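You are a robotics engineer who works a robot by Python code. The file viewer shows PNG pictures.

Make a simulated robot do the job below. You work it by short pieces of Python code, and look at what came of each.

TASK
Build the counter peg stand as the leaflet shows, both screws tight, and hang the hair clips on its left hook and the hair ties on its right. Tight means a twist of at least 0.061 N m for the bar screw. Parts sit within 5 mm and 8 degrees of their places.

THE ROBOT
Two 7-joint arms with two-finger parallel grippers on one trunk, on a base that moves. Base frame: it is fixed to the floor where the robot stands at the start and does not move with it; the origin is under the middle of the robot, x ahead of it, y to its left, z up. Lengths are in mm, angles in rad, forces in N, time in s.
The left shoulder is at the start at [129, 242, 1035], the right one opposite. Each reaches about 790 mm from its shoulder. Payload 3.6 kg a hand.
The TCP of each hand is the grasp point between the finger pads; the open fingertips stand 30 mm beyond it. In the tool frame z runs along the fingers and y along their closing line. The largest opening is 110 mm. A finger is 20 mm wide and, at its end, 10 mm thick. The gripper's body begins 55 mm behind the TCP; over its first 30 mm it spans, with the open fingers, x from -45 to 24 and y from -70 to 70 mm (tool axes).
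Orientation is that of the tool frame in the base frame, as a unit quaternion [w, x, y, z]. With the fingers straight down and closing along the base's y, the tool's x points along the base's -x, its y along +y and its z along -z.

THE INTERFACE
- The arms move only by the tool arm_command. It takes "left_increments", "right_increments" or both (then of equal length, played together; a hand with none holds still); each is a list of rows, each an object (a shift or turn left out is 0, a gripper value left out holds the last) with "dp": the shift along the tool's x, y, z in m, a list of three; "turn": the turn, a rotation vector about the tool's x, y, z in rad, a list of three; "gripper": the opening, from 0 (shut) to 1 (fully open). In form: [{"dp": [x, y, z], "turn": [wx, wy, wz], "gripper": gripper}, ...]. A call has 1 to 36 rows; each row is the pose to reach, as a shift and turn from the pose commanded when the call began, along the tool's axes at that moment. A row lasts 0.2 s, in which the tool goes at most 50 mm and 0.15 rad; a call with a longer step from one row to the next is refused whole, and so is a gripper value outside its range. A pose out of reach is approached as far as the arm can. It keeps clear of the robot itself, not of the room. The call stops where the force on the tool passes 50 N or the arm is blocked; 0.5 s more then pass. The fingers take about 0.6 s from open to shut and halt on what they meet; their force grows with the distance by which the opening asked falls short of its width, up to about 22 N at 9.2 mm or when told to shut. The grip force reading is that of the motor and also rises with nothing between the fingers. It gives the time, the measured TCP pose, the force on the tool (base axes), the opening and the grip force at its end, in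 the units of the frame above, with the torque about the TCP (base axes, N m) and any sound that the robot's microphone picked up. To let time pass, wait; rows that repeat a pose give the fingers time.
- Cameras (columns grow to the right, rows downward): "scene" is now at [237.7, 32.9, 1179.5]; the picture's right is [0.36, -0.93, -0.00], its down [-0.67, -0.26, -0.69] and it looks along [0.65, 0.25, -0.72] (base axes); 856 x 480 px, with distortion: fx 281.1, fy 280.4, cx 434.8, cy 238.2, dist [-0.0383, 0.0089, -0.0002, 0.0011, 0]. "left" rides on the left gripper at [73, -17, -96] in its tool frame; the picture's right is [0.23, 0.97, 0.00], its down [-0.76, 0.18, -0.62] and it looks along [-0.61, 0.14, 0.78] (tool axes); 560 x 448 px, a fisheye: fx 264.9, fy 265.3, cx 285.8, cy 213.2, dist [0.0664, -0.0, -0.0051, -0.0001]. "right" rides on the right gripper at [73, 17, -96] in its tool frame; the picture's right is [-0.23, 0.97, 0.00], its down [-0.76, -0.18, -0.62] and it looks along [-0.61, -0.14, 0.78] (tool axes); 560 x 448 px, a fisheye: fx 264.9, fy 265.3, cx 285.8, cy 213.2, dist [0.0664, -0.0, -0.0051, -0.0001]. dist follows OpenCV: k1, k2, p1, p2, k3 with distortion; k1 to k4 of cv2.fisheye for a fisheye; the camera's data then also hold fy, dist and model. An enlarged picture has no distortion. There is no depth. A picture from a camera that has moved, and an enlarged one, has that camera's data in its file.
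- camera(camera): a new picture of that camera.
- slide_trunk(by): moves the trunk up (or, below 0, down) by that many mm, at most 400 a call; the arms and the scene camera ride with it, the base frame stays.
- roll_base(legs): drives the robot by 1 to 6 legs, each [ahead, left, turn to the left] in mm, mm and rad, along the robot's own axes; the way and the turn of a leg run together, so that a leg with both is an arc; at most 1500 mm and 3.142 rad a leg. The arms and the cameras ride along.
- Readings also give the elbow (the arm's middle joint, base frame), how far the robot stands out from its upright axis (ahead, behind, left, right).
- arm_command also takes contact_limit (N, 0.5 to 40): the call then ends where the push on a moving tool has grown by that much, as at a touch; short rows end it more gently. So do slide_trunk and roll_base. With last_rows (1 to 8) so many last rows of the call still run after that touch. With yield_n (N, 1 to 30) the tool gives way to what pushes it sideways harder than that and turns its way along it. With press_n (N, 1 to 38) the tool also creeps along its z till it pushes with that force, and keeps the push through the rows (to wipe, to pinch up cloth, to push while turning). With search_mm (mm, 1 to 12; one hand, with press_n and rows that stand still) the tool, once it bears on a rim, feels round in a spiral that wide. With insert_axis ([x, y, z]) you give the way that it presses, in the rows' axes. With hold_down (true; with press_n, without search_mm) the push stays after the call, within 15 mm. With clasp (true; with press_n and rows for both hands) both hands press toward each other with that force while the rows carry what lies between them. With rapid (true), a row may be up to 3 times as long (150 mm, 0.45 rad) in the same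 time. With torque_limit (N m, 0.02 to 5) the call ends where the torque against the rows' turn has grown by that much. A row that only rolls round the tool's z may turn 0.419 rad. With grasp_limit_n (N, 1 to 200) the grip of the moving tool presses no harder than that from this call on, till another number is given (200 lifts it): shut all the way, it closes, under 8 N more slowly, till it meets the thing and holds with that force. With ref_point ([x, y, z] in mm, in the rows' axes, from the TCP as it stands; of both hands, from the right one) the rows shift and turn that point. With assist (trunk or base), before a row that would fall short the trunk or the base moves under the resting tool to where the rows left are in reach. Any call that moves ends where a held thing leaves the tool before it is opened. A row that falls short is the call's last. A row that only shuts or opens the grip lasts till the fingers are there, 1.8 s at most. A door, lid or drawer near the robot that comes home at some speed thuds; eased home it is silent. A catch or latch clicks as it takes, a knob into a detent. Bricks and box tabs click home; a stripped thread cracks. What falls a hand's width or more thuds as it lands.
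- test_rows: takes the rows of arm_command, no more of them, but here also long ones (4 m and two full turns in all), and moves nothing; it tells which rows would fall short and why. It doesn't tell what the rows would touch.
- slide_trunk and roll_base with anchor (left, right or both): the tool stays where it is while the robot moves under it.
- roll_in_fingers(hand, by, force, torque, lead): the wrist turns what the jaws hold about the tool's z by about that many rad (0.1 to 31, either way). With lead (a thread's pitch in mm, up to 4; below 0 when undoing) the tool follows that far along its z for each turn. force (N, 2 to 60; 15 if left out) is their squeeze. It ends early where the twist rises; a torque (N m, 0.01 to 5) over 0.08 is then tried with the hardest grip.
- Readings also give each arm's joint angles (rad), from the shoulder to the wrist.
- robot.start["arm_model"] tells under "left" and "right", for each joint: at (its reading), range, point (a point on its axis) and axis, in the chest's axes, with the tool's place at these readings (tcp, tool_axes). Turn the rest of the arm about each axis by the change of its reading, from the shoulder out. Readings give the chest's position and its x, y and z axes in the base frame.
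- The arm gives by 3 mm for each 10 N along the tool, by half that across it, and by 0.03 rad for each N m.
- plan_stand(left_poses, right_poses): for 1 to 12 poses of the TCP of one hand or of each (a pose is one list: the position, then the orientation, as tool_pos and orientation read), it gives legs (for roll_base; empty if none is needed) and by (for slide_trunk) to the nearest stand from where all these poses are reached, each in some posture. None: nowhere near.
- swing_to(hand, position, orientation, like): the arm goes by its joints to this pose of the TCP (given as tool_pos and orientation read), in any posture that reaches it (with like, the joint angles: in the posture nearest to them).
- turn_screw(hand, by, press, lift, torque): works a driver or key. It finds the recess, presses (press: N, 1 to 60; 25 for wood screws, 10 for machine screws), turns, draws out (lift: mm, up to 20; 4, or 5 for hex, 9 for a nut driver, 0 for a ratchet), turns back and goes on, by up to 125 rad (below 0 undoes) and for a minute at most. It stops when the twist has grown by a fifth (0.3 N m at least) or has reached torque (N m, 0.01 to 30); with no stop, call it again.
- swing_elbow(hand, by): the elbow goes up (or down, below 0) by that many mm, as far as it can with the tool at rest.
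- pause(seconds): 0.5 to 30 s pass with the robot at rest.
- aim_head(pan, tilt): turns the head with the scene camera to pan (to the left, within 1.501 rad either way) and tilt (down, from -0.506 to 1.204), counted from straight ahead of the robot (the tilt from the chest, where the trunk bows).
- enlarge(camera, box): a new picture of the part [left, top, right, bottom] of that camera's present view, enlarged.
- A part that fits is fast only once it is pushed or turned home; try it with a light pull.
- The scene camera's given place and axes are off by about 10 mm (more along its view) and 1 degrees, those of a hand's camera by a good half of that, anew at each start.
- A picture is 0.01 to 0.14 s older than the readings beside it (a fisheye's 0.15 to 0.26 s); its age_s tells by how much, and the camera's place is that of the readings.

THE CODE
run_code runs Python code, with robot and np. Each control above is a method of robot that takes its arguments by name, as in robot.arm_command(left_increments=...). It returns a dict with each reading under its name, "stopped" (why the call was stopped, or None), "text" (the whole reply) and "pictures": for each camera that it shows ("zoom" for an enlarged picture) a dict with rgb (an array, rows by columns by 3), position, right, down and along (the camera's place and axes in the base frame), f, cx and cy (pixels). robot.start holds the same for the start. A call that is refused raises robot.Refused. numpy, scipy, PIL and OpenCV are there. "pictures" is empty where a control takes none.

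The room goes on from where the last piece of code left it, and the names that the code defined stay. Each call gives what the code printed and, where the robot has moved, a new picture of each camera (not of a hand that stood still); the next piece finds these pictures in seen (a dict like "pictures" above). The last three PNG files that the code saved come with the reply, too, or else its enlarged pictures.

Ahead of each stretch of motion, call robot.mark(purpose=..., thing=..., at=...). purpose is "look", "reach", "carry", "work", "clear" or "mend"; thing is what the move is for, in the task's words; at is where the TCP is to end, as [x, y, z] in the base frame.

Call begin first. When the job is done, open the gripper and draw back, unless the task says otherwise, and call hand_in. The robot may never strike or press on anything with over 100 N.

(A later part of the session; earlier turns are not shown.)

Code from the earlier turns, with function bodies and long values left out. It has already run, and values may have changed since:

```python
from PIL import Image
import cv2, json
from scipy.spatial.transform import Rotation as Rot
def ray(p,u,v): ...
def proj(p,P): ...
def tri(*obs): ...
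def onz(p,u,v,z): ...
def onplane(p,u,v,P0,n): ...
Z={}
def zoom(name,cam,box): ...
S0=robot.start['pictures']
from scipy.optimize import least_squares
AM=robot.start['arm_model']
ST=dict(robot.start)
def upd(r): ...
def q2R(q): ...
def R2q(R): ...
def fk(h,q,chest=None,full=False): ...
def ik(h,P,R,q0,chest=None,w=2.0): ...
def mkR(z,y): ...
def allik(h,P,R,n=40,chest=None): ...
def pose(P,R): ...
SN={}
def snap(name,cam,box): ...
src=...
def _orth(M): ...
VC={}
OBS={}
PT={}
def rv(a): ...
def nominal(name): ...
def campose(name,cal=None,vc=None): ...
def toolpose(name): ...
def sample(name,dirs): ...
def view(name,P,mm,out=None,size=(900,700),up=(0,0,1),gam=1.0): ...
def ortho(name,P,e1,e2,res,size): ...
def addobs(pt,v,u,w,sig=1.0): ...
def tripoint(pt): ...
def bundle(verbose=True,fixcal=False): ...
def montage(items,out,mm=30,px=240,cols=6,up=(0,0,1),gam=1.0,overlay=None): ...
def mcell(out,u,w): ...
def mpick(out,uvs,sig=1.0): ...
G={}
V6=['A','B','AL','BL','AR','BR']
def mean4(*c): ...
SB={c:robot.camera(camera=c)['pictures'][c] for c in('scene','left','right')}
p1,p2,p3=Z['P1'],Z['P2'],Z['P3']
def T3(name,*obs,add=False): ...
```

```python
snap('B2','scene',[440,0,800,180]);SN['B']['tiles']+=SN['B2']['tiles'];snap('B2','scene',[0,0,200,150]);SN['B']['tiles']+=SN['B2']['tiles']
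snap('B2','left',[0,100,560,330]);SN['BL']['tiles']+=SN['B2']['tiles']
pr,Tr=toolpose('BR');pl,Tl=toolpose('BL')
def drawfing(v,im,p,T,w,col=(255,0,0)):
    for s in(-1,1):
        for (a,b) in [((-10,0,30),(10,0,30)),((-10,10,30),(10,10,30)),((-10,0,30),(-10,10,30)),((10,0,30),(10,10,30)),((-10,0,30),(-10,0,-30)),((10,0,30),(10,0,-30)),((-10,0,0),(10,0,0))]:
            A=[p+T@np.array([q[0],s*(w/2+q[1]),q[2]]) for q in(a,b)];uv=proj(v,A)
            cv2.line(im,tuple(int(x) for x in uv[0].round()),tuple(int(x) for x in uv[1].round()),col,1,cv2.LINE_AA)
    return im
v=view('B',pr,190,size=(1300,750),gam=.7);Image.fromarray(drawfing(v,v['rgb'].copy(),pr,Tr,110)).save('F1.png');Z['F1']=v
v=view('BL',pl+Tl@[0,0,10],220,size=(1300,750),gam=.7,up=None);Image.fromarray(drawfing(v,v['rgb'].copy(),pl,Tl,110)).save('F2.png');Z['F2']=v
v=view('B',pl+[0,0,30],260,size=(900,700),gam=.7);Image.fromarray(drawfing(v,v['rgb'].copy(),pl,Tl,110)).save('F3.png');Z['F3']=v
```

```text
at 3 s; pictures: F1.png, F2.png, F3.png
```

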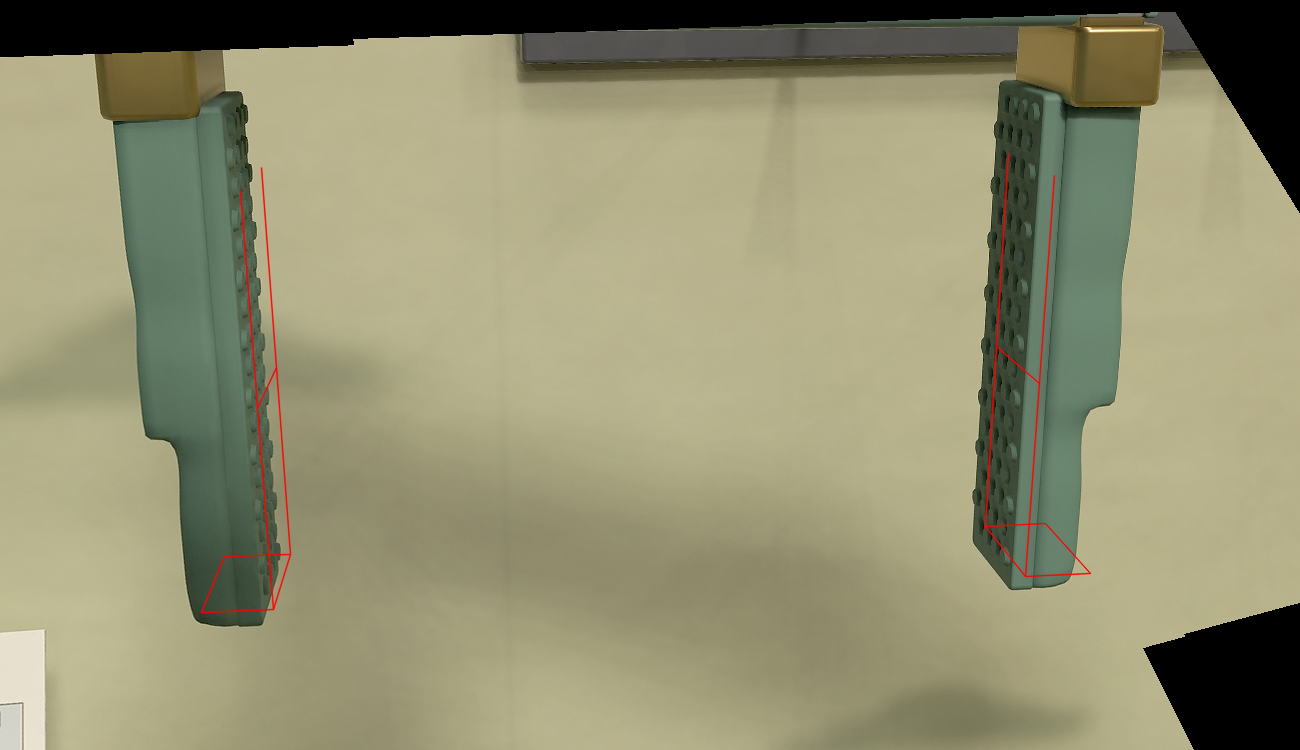

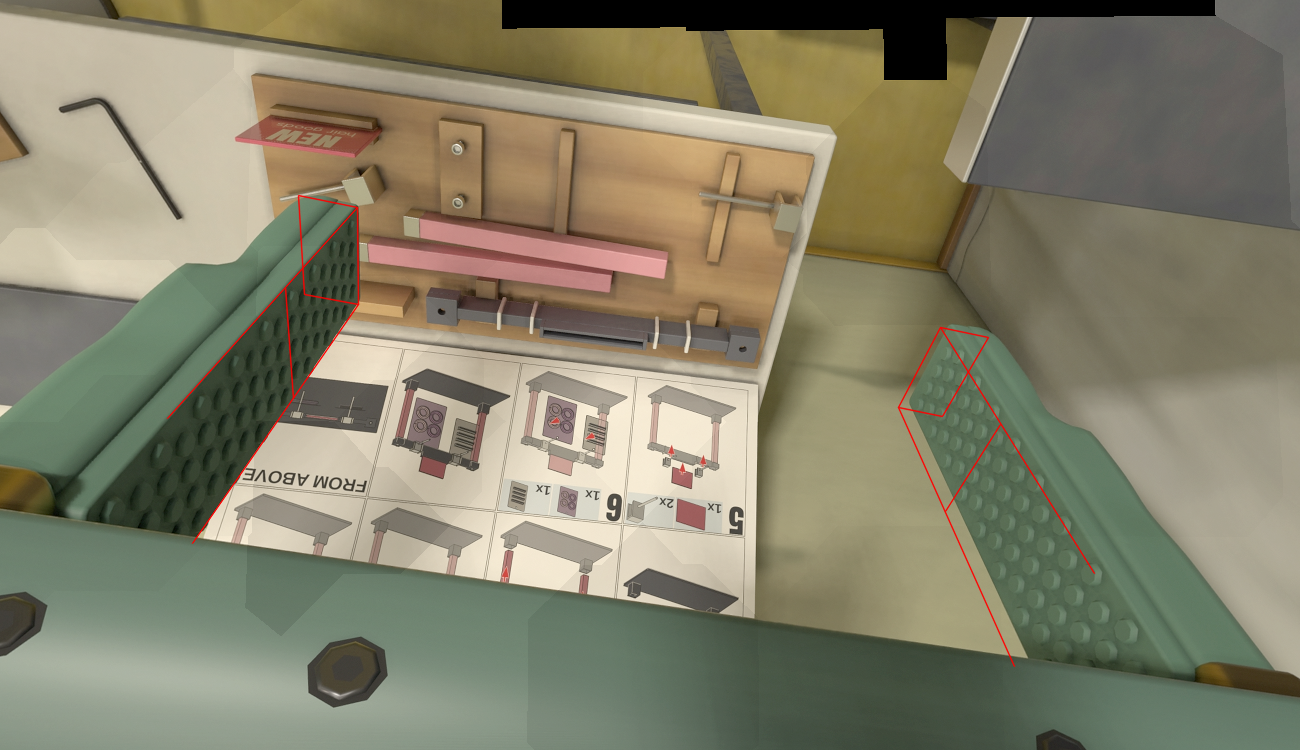

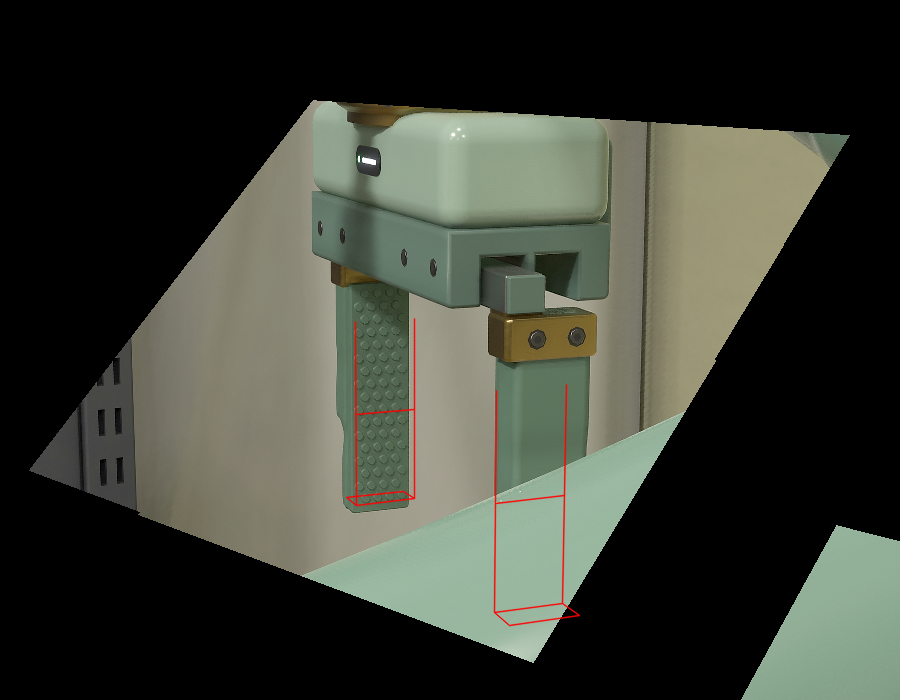

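```python
snap('B2','right',[100,100,500,330]);SN['BR']['tiles']+=SN['B2']['tiles']
it=[];TPI=[]
for hs,n in(('BL','BL'),('BR','BR'),('BR','B')):
    p,T=toolpose(hs)
    for sy in(-1,1):
        for sx in(1,-1):
            q=np.array([10*sx,55*sy,30.]);it.append((f'{sx},{sy}',n,p+T@q));TPI.append((hs,q))
montage(it,'M4',mm=20,px=330,cols=4,up=None,gam=.6)
```

```text
at 3 s; pictures: M4.png
```

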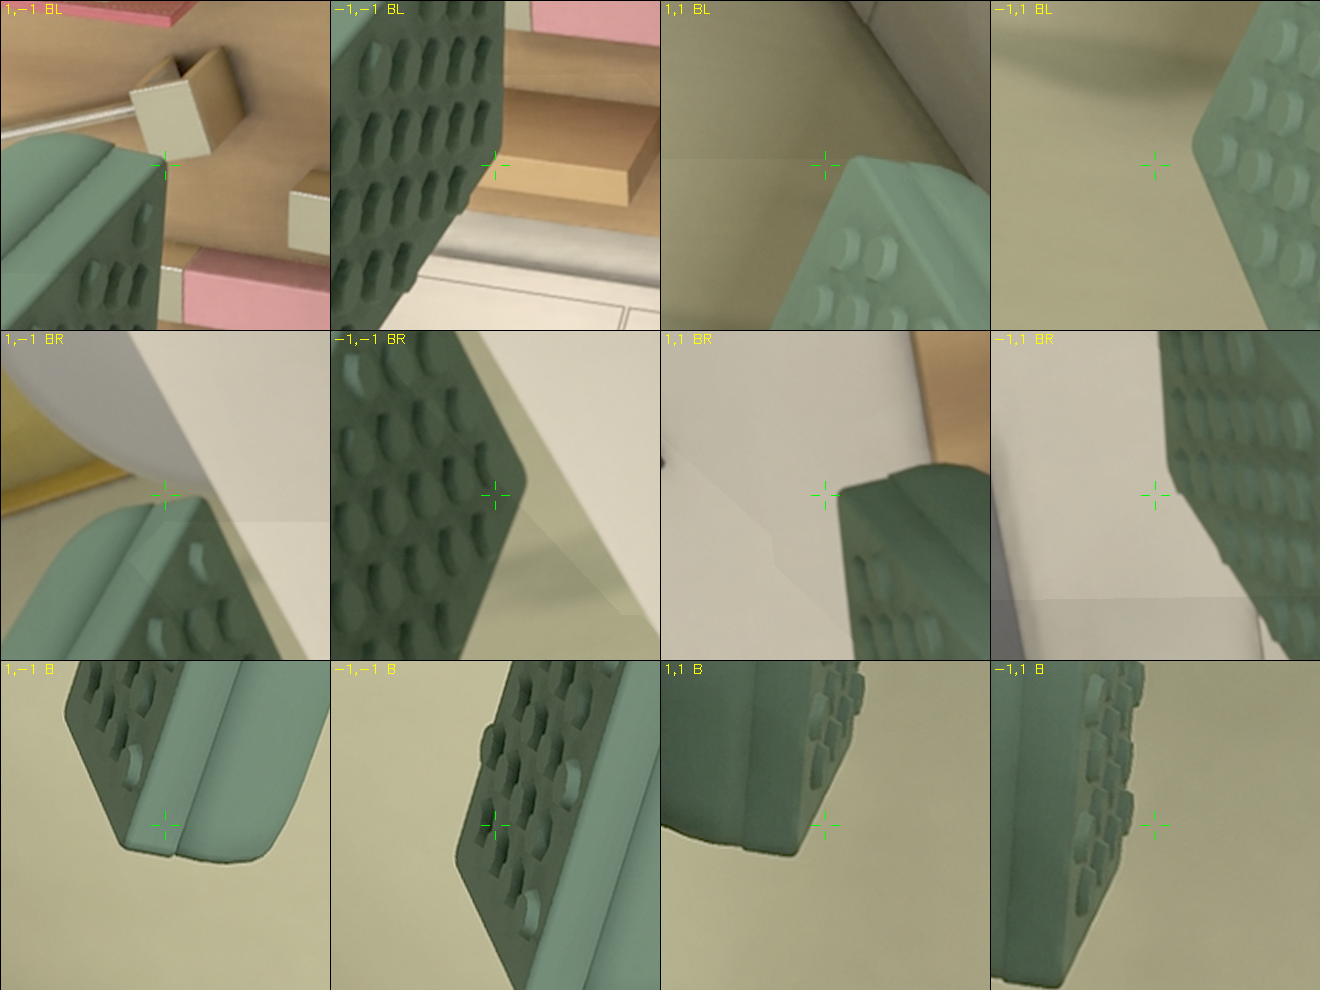

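```python
TOB=[]
def addtool(out,uv,hs,q):
    lab,v,a,b=mcell(out,*uv);o,d=ray(v,a,b);TOB.append((v['snap'],hs,np.array(q,float),v['Rc'].T@d))
for uv,(hs,q) in zip([(167,157),(504,153),(854,153),(1191,146),(206,495),(529,481),(836,490),(1168,472),(123,850),(454,858),(797,857),(1119,868)],TPI): addtool('M4',uv,hs,q)
s2=src.replace("views=sorted({n for p in pts for n in OBS[p]})","views=sorted({n for p in pts for n in OBS[p]}|{t[0] for t in TOB}|{t[1] for t in TOB})")
s2=s2.replace("        return np.r_[r.ravel(),x[:18]/sc_,x[18:o1]/sv]","""        rt=[]
        for n,hs,q,d0 in TOB:
            j=views.index(hs);Rn,pn=nominal(hs);c=SN[hs]['cam'];vc=x[18+6*j:24+6*j];T=rv(vc[:3])@Rn@MR[c].T
            Pw=pn+vc[3:]+T@(q-MT[c]+[0,np.sign(q[1])*PADO,0]);Rc,oc=cp[views.index(n)];d1=Rc.T@(Pw-oc);a1=np.cross(d0,[0,1,0.]);a1/=np.linalg.norm(a1)
            rt+=[d1@a1/.35,d1@np.cross(d0,a1)/.35]
        global RT;RT=np.array(rt)*.35
        return np.r_[r.ravel(),x[:18]/sc_,x[18:o1]/sv,rt]""")
s2=s2.replace("sp=lil_matrix((2*len(ob)+o1,len(x0)),dtype=int)","""sp=lil_matrix((2*len(ob)+o1+2*len(TOB),len(x0)),dtype=int)
    for k,(n,hs,q,d0) in enumerate(TOB):
        k=2*len(ob)+o1+2*k;c=6*cams.index(SN[n]['cam']);sp[k:k+2,c:c+6]=1
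        for m in(n,hs): j=views.index(m);sp[k:k+2,18+6*j:24+6*j]=1""")
s2=s2.replace("CAL={c:np.zeros(6) for c in('scene','left','right')}\nVC={}; OBS={}; PT={}","")
open('lib1.py','w').write(s2);exec(s2)
for PADO in(0,0.6):
    bundle();print(RT.round(2))
for k,v in PT.items(): print(k,v.round(1))
print(np.linalg.norm(PT['holeL']-PT['holeR']),np.linalg.norm(PT['sockL']-PT['sockR']))
for k,v in VC.items(): print(k,np.degrees(v[:3]).round(2),v[3:].round(1))
```

```text
cost 50.8 obs 67 median 0.18 pt sd [1.38 0.97 1.64]
scene [-0.17 -0.44  0.18] [  1.5   7.5 -15.1] +- [0.19 0.13 0.13] [0.9 1.  0.7]
left [ 0.22 -0.15  0.45] [0.9 0.9 8.8] +- [0.2  0.15 0.11] [0.5 0.5 0.4]
right [ 0.58 -0.42  0.47] [-0.7  3.5 -5.6] +- [0.18 0.13 0.09] [0.4 0.5 0.4]
worst [('trayFR', 'B', 1.0), ('trayFR', 'BL', 0.6), ('trayFL', 'BL', 0.5), ('sockR', 'BL', 0.4), ('F_lb', 'B', 0.4), ('scrN', 'BR', 0.4)]
[-0.24  0.23  0.01 -0.22 -0.08  0.35  0.3  -0.26  0.19  0.39 -0.28 -0.18 -0.    0.33  0.04 -0.5  -0.01 -0.28  0.02  0.16  0.16 -0.19 -0.26  0.44]
cost 46.5 obs 67 median 0.18 pt sd [1.38 0.96 1.64]
scene [-0.08 -0.36  0.19] [  0.4   8.2 -16.7] +- [0.19 0.13 0.13] [0.9 1.  0.7]
left [ 0.23 -0.2   0.46] [1.1 1.1 7.3] +- [0.2  0.15 0.11] [0.5 0.5 0.4]
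right [ 0.62 -0.48  0.47] [-0.6  3.9 -7.3] +- [0.18 0.13 0.09] [0.4 0.5 0.4]
worst [('trayFR', 'B', 1.1), ('trayFR', 'BL', 0.6), ('trayFL', 'BL', 0.5), ('sockR', 'BL', 0.5), ('F_lb', 'B', 0.5), ('trayFR', 'AL', 0.4)]
[-0.22  0.11  0.03 -0.14 -0.04  0.28  0.24 -0.17  0.13  0.27 -0.26 -0.14  0.    0.25  0.03 -0.41 -0.11 -0.27 -0.07  0.07  0.23 -0.15 -0.13  0.4 ]
holeL [541.3 597.5 859.4]
holeR [558.6 357.8 859.9]
scrN [433.2 359.1 844.8]
trayFR [419.  212.5 825.7]
trayFL [390.1 610.7 825.5]
sockR [ 748.7 -110.1  855.5]
sockL [731.8 129.1 855.5]
keyE [543.3 144.7 820.6]
tieH [518.6 -26.8 960.5]
clipH [ 568.2 -146.2  936. ]
N_lb [495.  521.8 855.8]
N_lf [480.9 520.8 855.1]
N_mb [507.4 334.5 843. ]
N_mf [492.2 333.9 842.7]
F_lb [523.3 483.7 841.2]
F_lf [508.9 483.1 840.3]
scrF [473.  361.6 845. ]
240.36069588315303 239.76155195301283
A [-0.01 -0.   -0.  ] [-0.5 -0.1 -0. ]
AL [ 0.03 -0.07  0.02] [ 0.6 -0.2  0. ]
AR [-0.04 -0.02 -0.02] [ 0.  -0.1 -0.1]
B [0.02 0.   0.01] [0.4 0.  0. ]
BL [-0.02  0.07 -0.03] [-0.6  0.3  0.2]
BR [0.01 0.05 0.03] [-0.   0.1 -0.2]
at 3 s; pictures: none, as the robot has not moved
```

```python
zoom('a','scene',[480,0,856,30]);zoom('b','scene',[0,0,260,200])
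yaw=np.radians(4.3);ex=np.array([np.cos(yaw),np.sin(yaw),0]);ey=np.array([-np.sin(yaw),np.cos(yaw),0]);ez=np.array([0,0,1.])
def chest_at(dx,dy,dth=0,dz=0):
    Rz=rv([0,0,dth]);return (Rz@np.array(ST['chest position'])+[dx,dy,dz],(Rz@np.array(ST['chest axes']).T).T)
def sd(a): return np.sin(np.radians(a))
def cd(a): return np.cos(np.radians(a))
def mkRx(z,x):
    z=np.array(z,float);z/=np.linalg.norm(z);x=np.array(x,float);x=x-z*(x@z);x/=np.linalg.norm(x)
    return np.stack([x,np.cross(z,x),z],1)
th=35
PL={'graspN':([492,440,868],mkRx(sd(th)*ey-cd(th)*ez,ey)),
 'graspF':([521,380,855],mkRx(sd(th)*ey-cd(th)*ez,ey)),
 'insR_side':([750,-92,975],mkRx(-cd(th)*ey-sd(th)*ez,-ez)),
 'insR_fwd':([730,-110,975],mkRx(cd(th)*ex-sd(th)*ez,-ez)),
 'insL_side':([730,147,975],mkRx(-cd(th)*ey-sd(th)*ez,-ez)),
 'insL_fwd':([712,129,975],mkRx(cd(th)*ex-sd(th)*ez,-ez)),
 'bar+':([550,478,875],mkRx(-ez,ey)),'bar-':([550,478,875],mkRx(-ez,-ey)),
 'barP+':([740,10,1070],mkRx(-ez,ey)),'barP-':([740,10,1070],mkRx(-ez,-ey)),
 'scr':([433,359,868],mkRx(-ez,-ex)),'scrR':([749,-110,1075],mkRx(-ez,-ex)),'hook2':([430,600,868],mkRx(-ez,-ey))}
ch=chest_at(200,40)
for k,(P,R) in PL.items():
    s=allik('left',P,R,n=14,chest=ch);print(k,len(s))
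    for q,el,m in s[:3]: print('   ',q.round(2),el.round(0),round(m,2))
```

```text
graspN 4
    [ 0.92  1.19 -1.53  2.2   1.52 -2.25  0.45] [ 365.  560. 1138.] 0.32
    [ 1.64  1.05 -2.39  2.2  -2.84  1.86  2.44] [ 431.  542. 1209.] 0.02
    [ 1.64  1.05 -2.39  2.2  -2.84  1.86  2.44] [ 431.  542. 1209.] 0.02
graspF 4
    [ 1.15  0.95 -1.78  2.09  1.66 -2.28  0.63] [ 434.  518. 1128.] 0.42
    [ 0.6   0.9  -1.11  2.09  2.48  2.78  1.44] [ 372.  511. 1055.] 0.09
    [ 1.45  0.87 -2.15  2.09 -2.84  2.01  2.41] [ 470.  504. 1172.] 0.02
insR_side 8
    [ 1.6   0.04 -2.02  1.05 -0.48  0.55  1.69] [ 570.  268. 1200.] 0.44
    [ 0.91 -0.17 -0.56  1.05  1.47 -1.44 -0.55] [ 495.  214. 1042.] 0.23
    [ 1.77 -0.09 -2.42  1.05 -2.49 -0.57 -1.69] [ 568.  233. 1245.] 0.14
insR_fwd 3
    [ 0.87 -0.38 -1.12  1.15  0.19 -1.79  1.78] [ 461.  141. 1043.] 0.02
    [ 1.58 -0.38 -2.02  1.15  1.17 -1.63  2.43] [ 536.  141. 1198.] 0.02
    [ 0.87 -0.38 -1.12  1.15  2.22  1.79 -2.48] [ 461.  141. 1043.] 0.02
insL_side 10
    [ 0.84  0.55 -0.7   1.47  2.05 -1.45 -0.62] [ 460.  428. 1046.] 0.81
    [ 1.54  0.72 -1.86  1.47 -0.78  0.77  1.52] [ 508.  468. 1194.] 0.71
    [ 0.75  0.43 -0.48  1.47 -2.17  1.65  1.61] [ 453.  398. 1020.] 0.7
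insL_fwd 4
    [ 0.53  0.22 -0.81  2.    0.3  -1.84  1.45] [403. 331. 963.] 0.51
    [ 1.15  0.49 -1.51  2.    0.73 -1.93  2.18] [ 510.  403. 1093.] 0.51
    [ 0.41  0.1  -0.67  2.    2.23  1.76 -2.98] [375. 296. 946.] 0.02
bar+ 9
    [ 0.04  1.19 -0.23  1.93  1.65 -1.74 -0.54] [ 280.  570. 1114.] 0.58
    [ 0.11  1.27 -0.35  1.93 -2.48  1.64  1.61] [ 287.  577. 1134.] 0.39
    [0.08 0.52 0.3  1.93 2.59 2.66 0.46] [279. 443. 969.] 0.21
bar- 8
    [ 1.02  1.44 -1.43  1.93 -2.22  1.32 -1.32] [ 317.  587. 1197.] 0.59
    [ 0.72  1.43 -1.11  1.93 -2.26  1.38 -1.35] [ 311.  587. 1186.] 0.59
    [ 0.08  1.25 -0.31  1.93 -2.5   1.67 -1.56] [ 285.  575. 1128.] 0.36
barP+ 4
    [ 1.64 -0.04 -1.41  1.01  2.16 -2.08  0.25] [ 570.  242. 1229.] 0.37
    [ 1.5  -0.08 -1.13  1.01 -2.84  2.34  1.78] [ 565.  231. 1193.] 0.02
    [ 1.3  -0.23 -0.68  1.01  1.91 -2.84  0.6 ] [ 545.  192. 1147.] 0.02
barP- 5
    [ 1.73 -0.03 -1.59  1.01 -2.14  1.93 -1.08] [ 569.  244. 1254.] 0.37
    [ 2.02 -0.12 -2.15  1.01 -1.38  1.52 -1.01] [ 553.  221. 1325.] 0.28
    [ 1.41 -0.13 -0.96  1.01  1.97 -2.51 -2.7 ] [ 559.  219. 1173.] 0.27
scr 4
    [ 1.63  1.38 -2.38  2.44 -2.64  1.26 -2.16] [ 337.  584. 1212.] 0.07
    [ 0.94  1.43 -1.63  2.44 -2.68  1.39 -2.3 ] [ 310.  587. 1187.] 0.07
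    [ 0.62  1.43 -1.3   2.44 -2.7   1.43 -2.35] [ 301.  587. 1178.] 0.07
scrR 0
hook2 11
    [ 0.66  1.8  -1.41  1.87 -1.84  0.83 -1.6 ] [ 240.  592. 1276.] 0.64
    [-0.31  1.98 -0.75  1.87 -1.41  0.41 -1.56] [ 322.  576. 1325.] 0.58
    [ 1.99  0.54  2.37  1.87 -1.44 -0.68 -0.45] [ 510.  459. 1297.] 0.2
at 3 s; pictures: 184_zoom.png, 185_zoom.png
```

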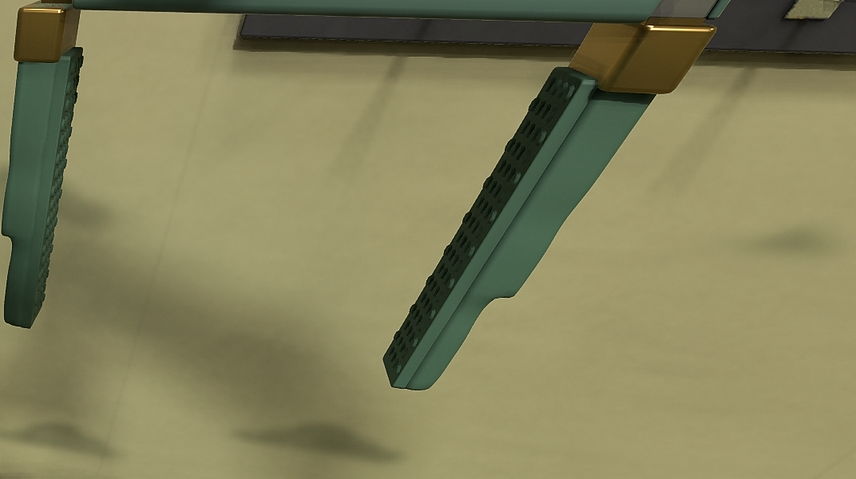

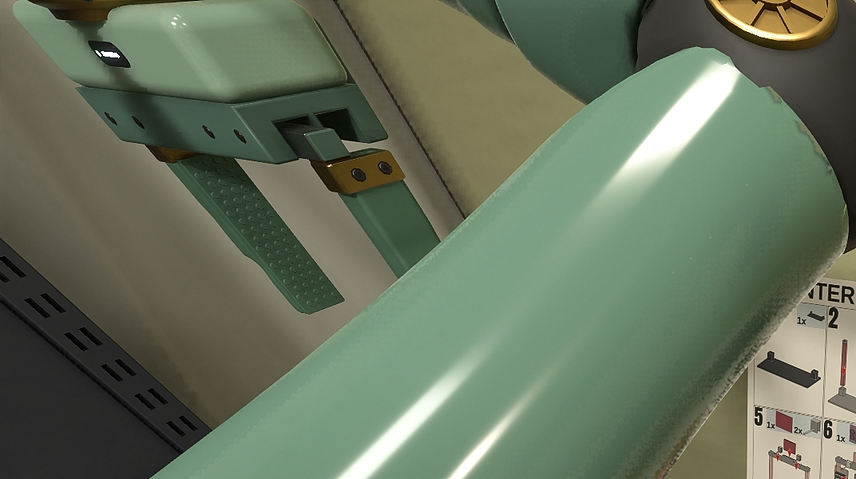

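```python
z=zoom('a','right',[170,0,370,110])
for uv in[(270,55),(265,128),(255,185),(240,212),(170,18)]: print(uv,[onz(z,*uv,h)[:2] for h in(1100,820,600,300)])
def bestik(h,P,R,chest=None,n=10,sgn=None,seedq=None):
    rg=np.array(AM[h]['range']);rng=np.random.default_rng(1);out=[];P=np.array(P,float)
    for i in range(n):
        q0=np.r_[rng.uniform([0,0.1,-1.9,1],[1.7,1.3,-.3,2.2]),rng.uniform(-2.5,2.5,3)]
        if h=='right': q0[2]*=AM_SGN
        if sgn: q0[5]=abs(q0[5])*sgn
        def f(q):
            p,T=fk(h,q,chest);m=np.minimum(q-rg[:,0],rg[:,1]-q)
            return np.r_[p-P,300*Rot.from_matrix(T@R.T).as_rotvec(),.6*np.maximum(0,.9-m),.05*(q[0]-.8)]
        s=least_squares(f,q0,bounds=(rg[:,0]+.02,rg[:,1]-.02),max_nfev=60)
        if np.linalg.norm(s.fun[:6])<1 and(not sgn or s.x[5]*sgn>0):
            q=s.x;out.append((q,fk(h,q,chest,True)[2][3],np.min(np.minimum(q-rg[:,0],rg[:,1]-q))))
    out.sort(key=lambda o:-o[2]);return out
AM_SGN=1
PL['scrR2']=([749,-110,1075],mkRx(-ez,ey));PL['scr2']=([433,359,868],mkRx(-ez,ey));PL['sign']=([430,250,890],mkRx(-ez,ey));PL['hook2']=([430,600,868],mkRx(-ez,ey))
for st in[(200,-30,-.15),(180,-20,-.3)]:
  ch=chest_at(*st);print(st)
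  for k,(P,R) in PL.items():
    if k in('insR_fwd','insL_fwd','scr','scrR','bar-','barP-'): continue
    line=k.ljust(10)
    for sg in(1,-1):
        s=bestik('left',P,R,ch,n=5,sgn=sg)
        line+=(f'{s[0][0].round(1)} {s[0][1].round(0)} {s[0][2]:.2f}' if s else 'none').ljust(75)
    print(line)
```

```text
(270, 55) [array([218.7,  11.5]), array([166.3,   2.8]), array([125.2,  -4.1]), array([ 69.1, -13.5])]
(265, 128) [array([236.8,   4. ]), array([200.5, -11.4]), array([172. , -23.5]), array([133.1, -40. ])]
(255, 185) [array([251.9,  -4.8]), array([228.9, -28.1]), array([210.9, -46.4]), array([186.3, -71.4])]
(240, 212) [array([258.5, -13.5]), array([241.5, -44.5]), array([228.1, -68.8]), array([ 209.8, -102. ])]
(170, 18) [array([201.8, -21. ]), array([134.4, -58.7]), array([ 81.5, -88.2]), array([   9.3, -128.6])]
(200, -30, -0.15)
graspN    [-0.9  1.8  0.   2.2 -2.8  1.6  2.5] [ 416.  489. 1251.] 0.02              [ 0.8  1.6 -1.6  2.2  1.2 -1.8  0.2] [ 363.  505. 1210.] 0.31              
graspF    [ 1.7  1.2 -2.5  2.2 -2.8  1.8  2.5] [ 458.  467. 1212.] 0.02              [ 1.   1.3 -1.7  2.2  1.4 -2.   0.4] [ 412.  483. 1170.] 0.35              
insR_side [ 1.4  0.5 -1.7  1.4 -1.2  0.6  2.1] [ 584.  295. 1162.] 0.90              [ 1.1  0.5 -1.2  1.4  1.9 -0.9 -0.5] [ 559.  290. 1094.] 0.91              
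insL_side [ 1.4  1.1 -1.6  1.6 -0.9  0.9  1.4] [ 486.  443. 1184.] 0.92              [ 0.5  0.7 -0.2  1.6  2.1 -1.7 -0.6] [ 444.  372. 1022.] 0.73              
bar+      [ 1.3  1.7 -1.8  1.8 -2.   1.1  1.6] [ 319.  513. 1236.] 0.69              [ 0.9  1.7 -1.5  1.8  1.8 -1.  -0.9] [ 329.  512. 1249.] 0.69              
barP+     [ 1.8  0.4 -1.7  1.5 -2.   1.8  2.2] [ 600.  263. 1271.] 0.77              [ 1.6  0.4 -1.4  1.5  2.2 -2.1  0.4] [ 602.  262. 1229.] 0.64              
hook2     [ 0.5  1.9 -1.6  1.6 -1.1  0.6  1. ] [ 309.  506. 1303.] 0.66              [ 0.8  1.9 -1.8  1.6  2.1 -0.7 -1.7] [ 284.  509. 1291.] 0.65              
scrR2     [ 1.8  0.  -1.7  1.  -2.   1.9  2.2] [ 600.  138. 1269.] 0.44              [ 1.7  0.  -1.4  1.   2.2 -2.1  0.3] [ 601.  138. 1237.] 0.44              
scr2      [ 0.9  1.8 -1.8  2.4 -2.5  1.   2.4] [ 304.  512. 1267.] 0.13              [ 0.7  1.8 -1.6  2.4  1.1 -0.9 -0.2] [ 313.  511. 1273.] 0.13              
sign      none                                                                       none                                                                       
(180, -20, -0.3)
graspN    [-0.3  1.8 -0.7  2.2 -2.8  1.5  2.6] [ 433.  480. 1263.] 0.02              [ 0.8  1.7 -1.7  2.2  1.2 -1.6  0.2] [ 395.  495. 1238.] 0.29              
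graspF    none                                                                       [ 0.8  1.5 -1.6  2.2  1.4 -1.9  0.4] [ 435.  477. 1192.] 0.32              
insR_side [ 1.4  0.7 -1.7  1.5 -1.2  0.5  2.1] [ 595.  300. 1169.] 0.87              [ 1.   0.6 -1.   1.5  1.8 -1.  -0.5] [ 560.  291. 1079.] 0.99              
insL_side [ 1.1  1.3 -1.4  1.6 -1.   0.9  1.5] [ 487.  445. 1183.] 0.87              [ 0.4  1.  -0.2  1.6  2.2 -1.4 -0.7] [ 452.  413. 1065.] 0.63              
bar+      [ 0.9  1.9 -1.7  1.8 -1.8  0.9  1.7] [ 354.  501. 1276.] 0.68              [ 0.9  1.9 -1.6  1.8  1.8 -0.8 -1. ] [ 358.  500. 1280.] 0.68              
barP+     [ 1.8  0.6 -1.7  1.5 -2.1  1.9  2.3] [ 610.  269. 1269.] 0.74              [ 1.7  0.6 -1.5  1.5  2.2 -2.   0.4] [ 612.  269. 1242.] 0.62              
hook2     [ 0.2  1.9 -1.6  1.6 -0.2  0.4  0.3] [ 391.  484. 1320.] 0.63              none                                                                       
scrR2     [ 1.8  0.2 -1.7  1.1 -2.   1.9  2.2] [ 616.  147. 1269.] 0.64              [ 1.7  0.2 -1.5  1.1  2.2 -2.1  0.4] [ 618.  147. 1238.] 0.64              
scr2      [ 1.   1.9 -1.9  2.4 -2.5  0.9  2.5] [ 326.  503. 1285.] 0.12              [ 0.5  1.9 -1.6  2.4  0.9 -0.7 -0.1] [ 368.  493. 1306.] 0.12              
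sign      none                                                                       none
at 3 s; pictures: 186_zoom.png
```

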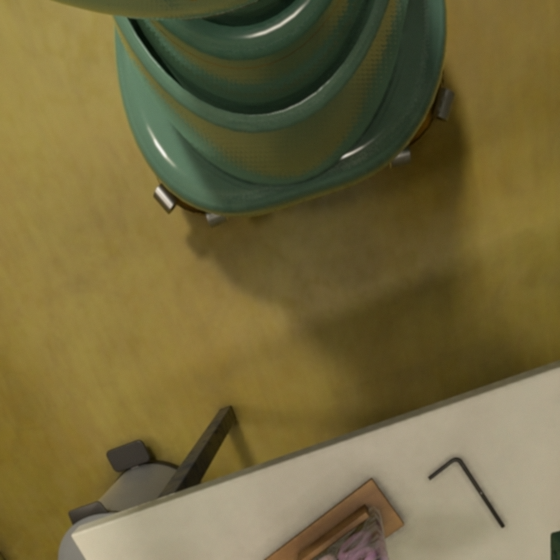

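```python
def raw(n,cam):
    p=dict((S0 if n[0]=='A' else SB)[cam]);R,o=campose(n);p.update(position=o,right=R[:,0],down=R[:,1],along=R[:,2]);return p
a,b,br,bl=raw('A','scene'),raw('B','scene'),raw('BR','right'),raw('BL','left')
print('leaf BR',tri((a,423,203),(b,439,240)))
print('leaf BL',tri((b,308,213),(bl,324,196)))
print('leaf TR',onplane(b,457,126,tri((a,423,203),(b,439,240))[0],ey))
view('B',[680,230,980],420,'L1',size=(700,700));view('A',[680,230,980],420,'L2',size=(700,700))
montage([('sign',n,[432,255,860]) for n in('A','B','BL')]+[('Fend',n,[528,295,835]) for n in('A','B','AR')],'M3',mm=110,px=480,cols=3,up=(0,0,1))
```

```text
leaf BR (array([636.7, 216.4, 815.1]), [0.5, 0.5])
leaf BL (array([589.9, 635.6, 819.2]), [5.1, 5.1])
leaf TR [ 795.5  228.3 1074.8]
at 3 s; pictures: L1.png, L2.png, M3.png
```

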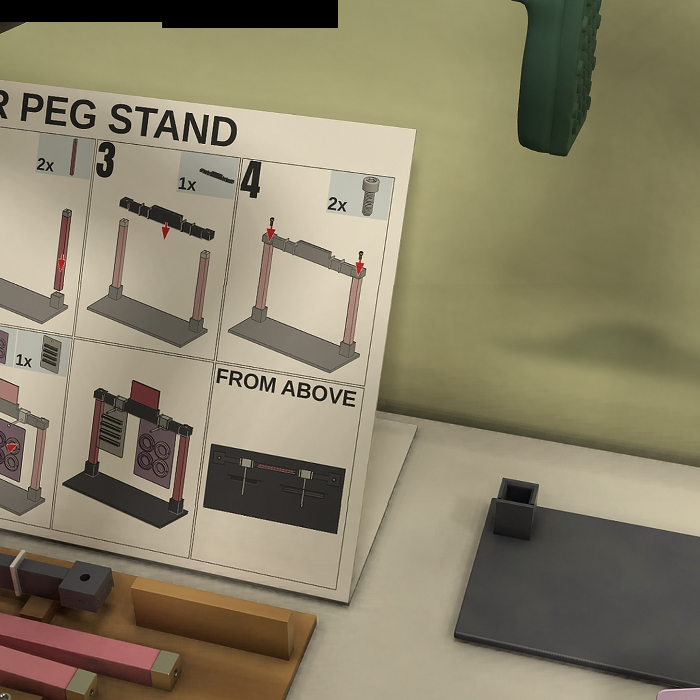

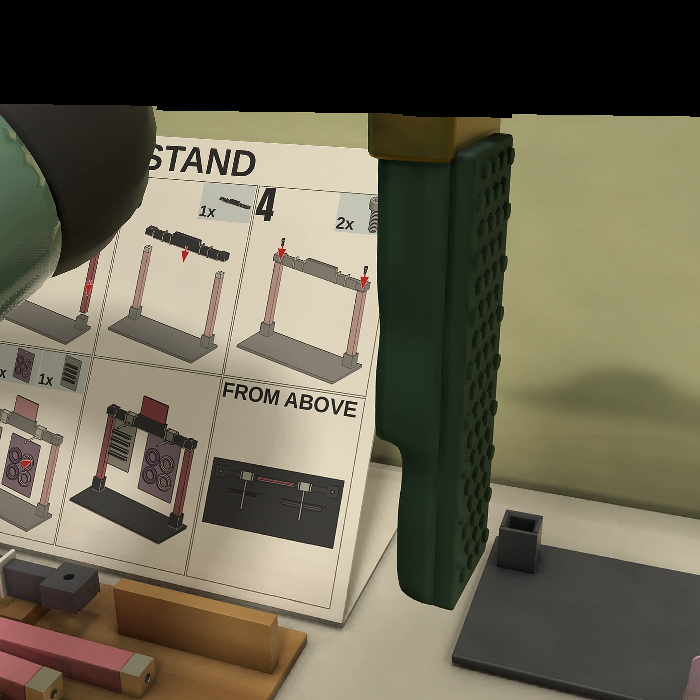

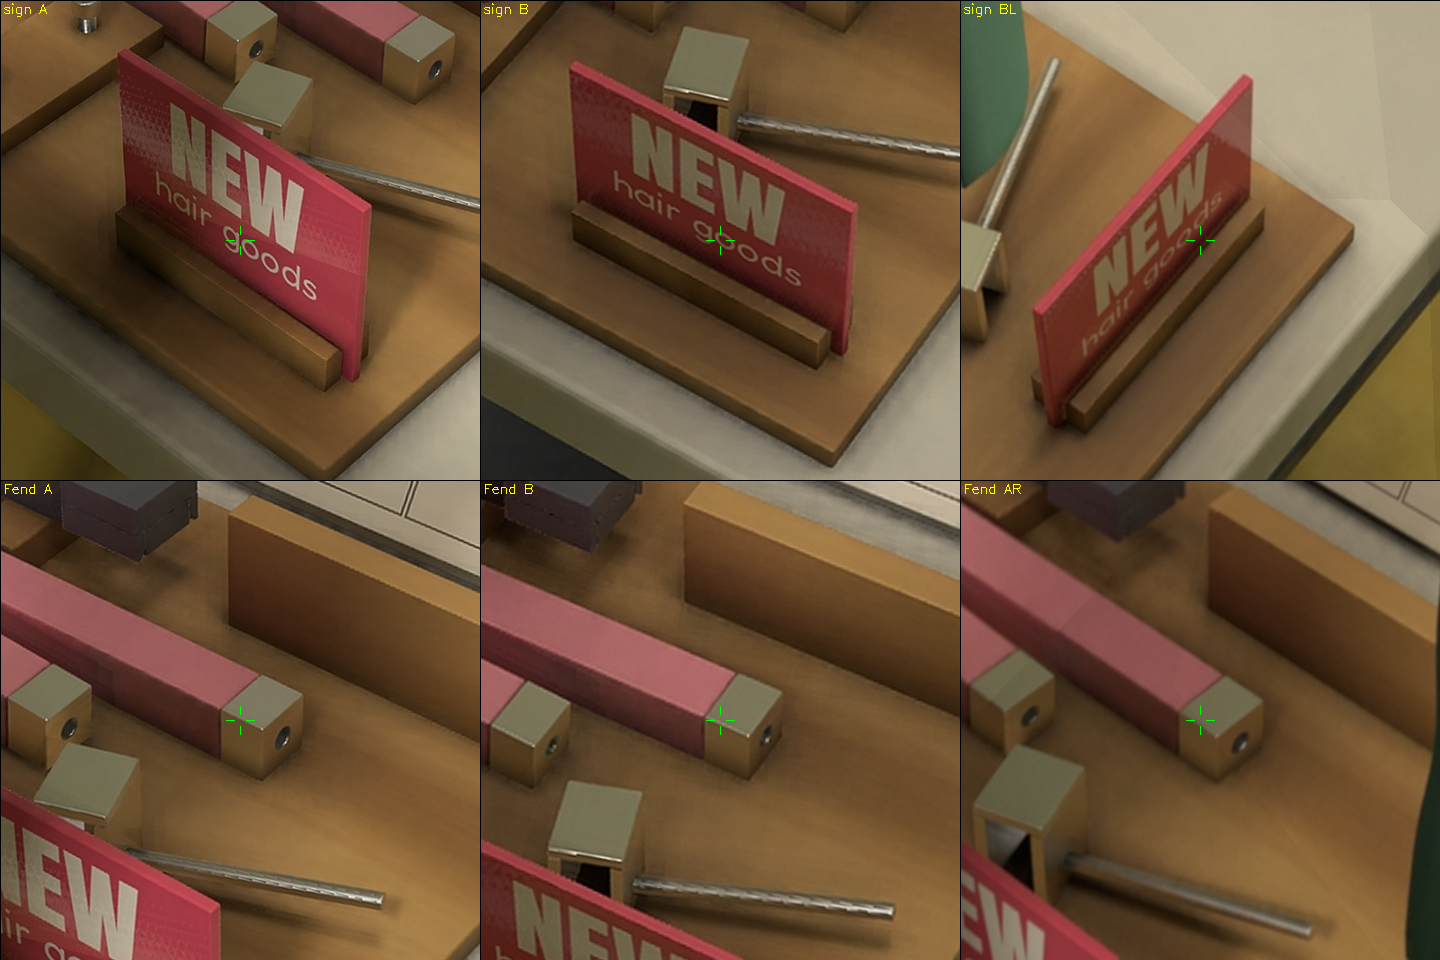

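```python
def mtri(out,name,uvs,add=False,sig=1.5):
    ob=[]
    for u,w in uvs:
        lab,v,a,b=mcell(out,u,w);ob.append((v,a,b))
        if add: addobs(name,v,a,b,sig)
    P,e=tri(*ob);G[name]=P;print(name,P,e);return P
mtri('M3','signTL',[(121,51),(573,64),(1038,310)],True);mtri('M3','signTR',[(366,208),(854,205),(1249,77)],True);mtri('M3','signBR',[(352,380),(843,354)])
mtri('M3','F_rb',[(302,694),(781,689),(1262,695)],True);mtri('M3','F_rf',[(262,731),(751,735),(1216,733)],True);mtri('M3','F_hole',[(283,738),(766,737),(1240,742)],True)
mtri('M3','N_hole',[(69,728),(551,745),(1030,716)],True)
mtri('M3','h1tip',[(382,901),(892,912),(1309,931),(1056,62)],True)
mtri('M3','blk',[(229,517),(684,504),(1209,509)])
L1,L2=Z['L1'],Z['L2']
a_=T3('lf1',(L1,241,158),(L2,259,184));b_=T3('lf2',(L1,349,602),(L2,344,623));c_=T3('lf3',(L1,213,359),(L2,223,374))
nl=np.cross(ey,a_-b_);nl/=np.linalg.norm(nl);el=np.cross(nl,ey);el*=np.sign(el[2]);print(nl,el,onplane(L1,415,129,c_,nl))
PATCH={}
def prep(im):
    g=cv2.cvtColor(im,cv2.COLOR_RGB2GRAY).astype(np.float32);g=np.log(g+12);return cv2.GaussianBlur(g,(0,0),1.6)-cv2.GaussianBlur(g,(0,0),8)
def matchpatch(pt,n,srch=5.,thr=.8):
    d=PATCH[pt];res=d['res'];N=d['img'].shape[0];k=int(srch/res);P=PT.get(pt,d['P'])
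    o=campose(n)[1];nn=np.cross(d['e1'],d['e2']);w=(P-o)/np.linalg.norm(P-o)
    if abs(w@nn)<.25 or (w@campose(n)[0][:,2])<.1: return
    im,ok=ortho(n,P,d['e1'],d['e2'],res,(N+2*k,N+2*k))
    if not ok.all(): return
    c=cv2.matchTemplate(prep(im),d['img'],cv2.TM_CCOEFF_NORMED);j,i=np.unravel_index(c.argmax(),c.shape)
    if c[j,i]<thr or min(i,j)<1 or max(i,j)>=2*k: return
    sx=.5*(c[j,i-1]-c[j,i+1])/(c[j,i-1]-2*c[j,i]+c[j,i+1]);sy=.5*(c[j-1,i]-c[j+1,i])/(c[j-1,i]-2*c[j,i]+c[j+1,i])
    X=P+res*((i+sx-k)*d['e1']+(j+sy-k)*d['e2']);dd=X-o;dd/=np.linalg.norm(dd)
    OBS.setdefault(pt,{})[n]=(campose(n)[0].T@dd,d.get('sig',.8));return c[j,i]
def newpatch(pt,ref,P,e1,e2,mm=24,res=.3,sig=.8):
    N=int(mm/res);im,ok=ortho(ref,P,e1,e2,res,(N+40,N+40))
    if not ok.all(): return False
    g=prep(im)[20:-20,20:-20].copy();gx,gy=np.gradient(g);ev=np.linalg.eigvalsh(np.cov(np.stack([gx.ravel(),gy.ravel()])))
    if ev[0]<1.5e-4: return False
    PATCH[pt]=dict(P=np.array(P,float),e1=np.array(e1,float),e2=np.array(e2,float),res=res,img=g,sig=sig);return True
cnt=0
for i,u in enumerate(np.arange(40,410,50)):
    for j,w in enumerate(np.arange(45,300,42)):
        k=f'L{i}_{j}'
        if newpatch(k,'B',b_+u*ey+w*el,-ey,-el):
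            m=[n for n in V6 if matchpatch(k,n)]
            if len(m)<3: PATCH.pop(k);OBS.pop(k,None)
            else: cnt+=1
print(cnt);bundle()
```

```text
signTL [437.2 301.2 884.6] [0.2, 0.2, 0.1]
signTR [442.8 226.4 884.7] [0.3, 0.4, 0.1]
signBR [440.2 225.  829.8] [0.1, 0.1]
F_rb [539.  285.9 841.5] [0.4, 0.3, 0.7]
F_rf [522.3 283.3 842.9] [0.6, 0.4, 0.7]
F_hole [529.7 283.5 835.2] [0.1, 0.1, 0.2]
N_hole [500.7 323.  834.4] [0.0, 0.0, 0.0]
h1tip [500.7 231.9 838.6] [0.1, 0.2, 0.2, 0.1]
blk [561.3 327.7 858.5] [0.0, 0.2, 0.2]
lf1 [ 750.5  329.  1058. ] [0.5, 0.5]
lf2 [628.6 211.4 822.1] [0.2, 0.2]
lf3 [691.6 328.6 941.7] [0.6, 0.6]
[ 0.873  0.066 -0.484] [0.482 0.036 0.875] [ 777.6  223.7 1082.6]
28
cost 64.9 obs 196 median 0.09 pt sd [1.22 0.87 1.47]
scene [-0.16 -0.35  0.21] [  0.4   7.8 -16.6] +- [0.16 0.11 0.12] [0.8 0.9 0.7]
left [ 0.27 -0.16  0.46] [1.  1.2 7.3] +- [0.19 0.13 0.1 ] [0.4 0.5 0.4]
right [ 0.64 -0.5   0.47] [-0.5  3.9 -7.2] +- [0.17 0.11 0.09] [0.4 0.5 0.4]
worst [('trayFR', 'B', 1.1), ('F_rf', 'AR', 0.7), ('F_rb', 'AR', 0.7), ('trayFR', 'BL', 0.6), ('F_rf', 'B', 0.5), ('F_rf', 'A', 0.5)]
at 3 s; pictures: none, as the robot has not moved
```

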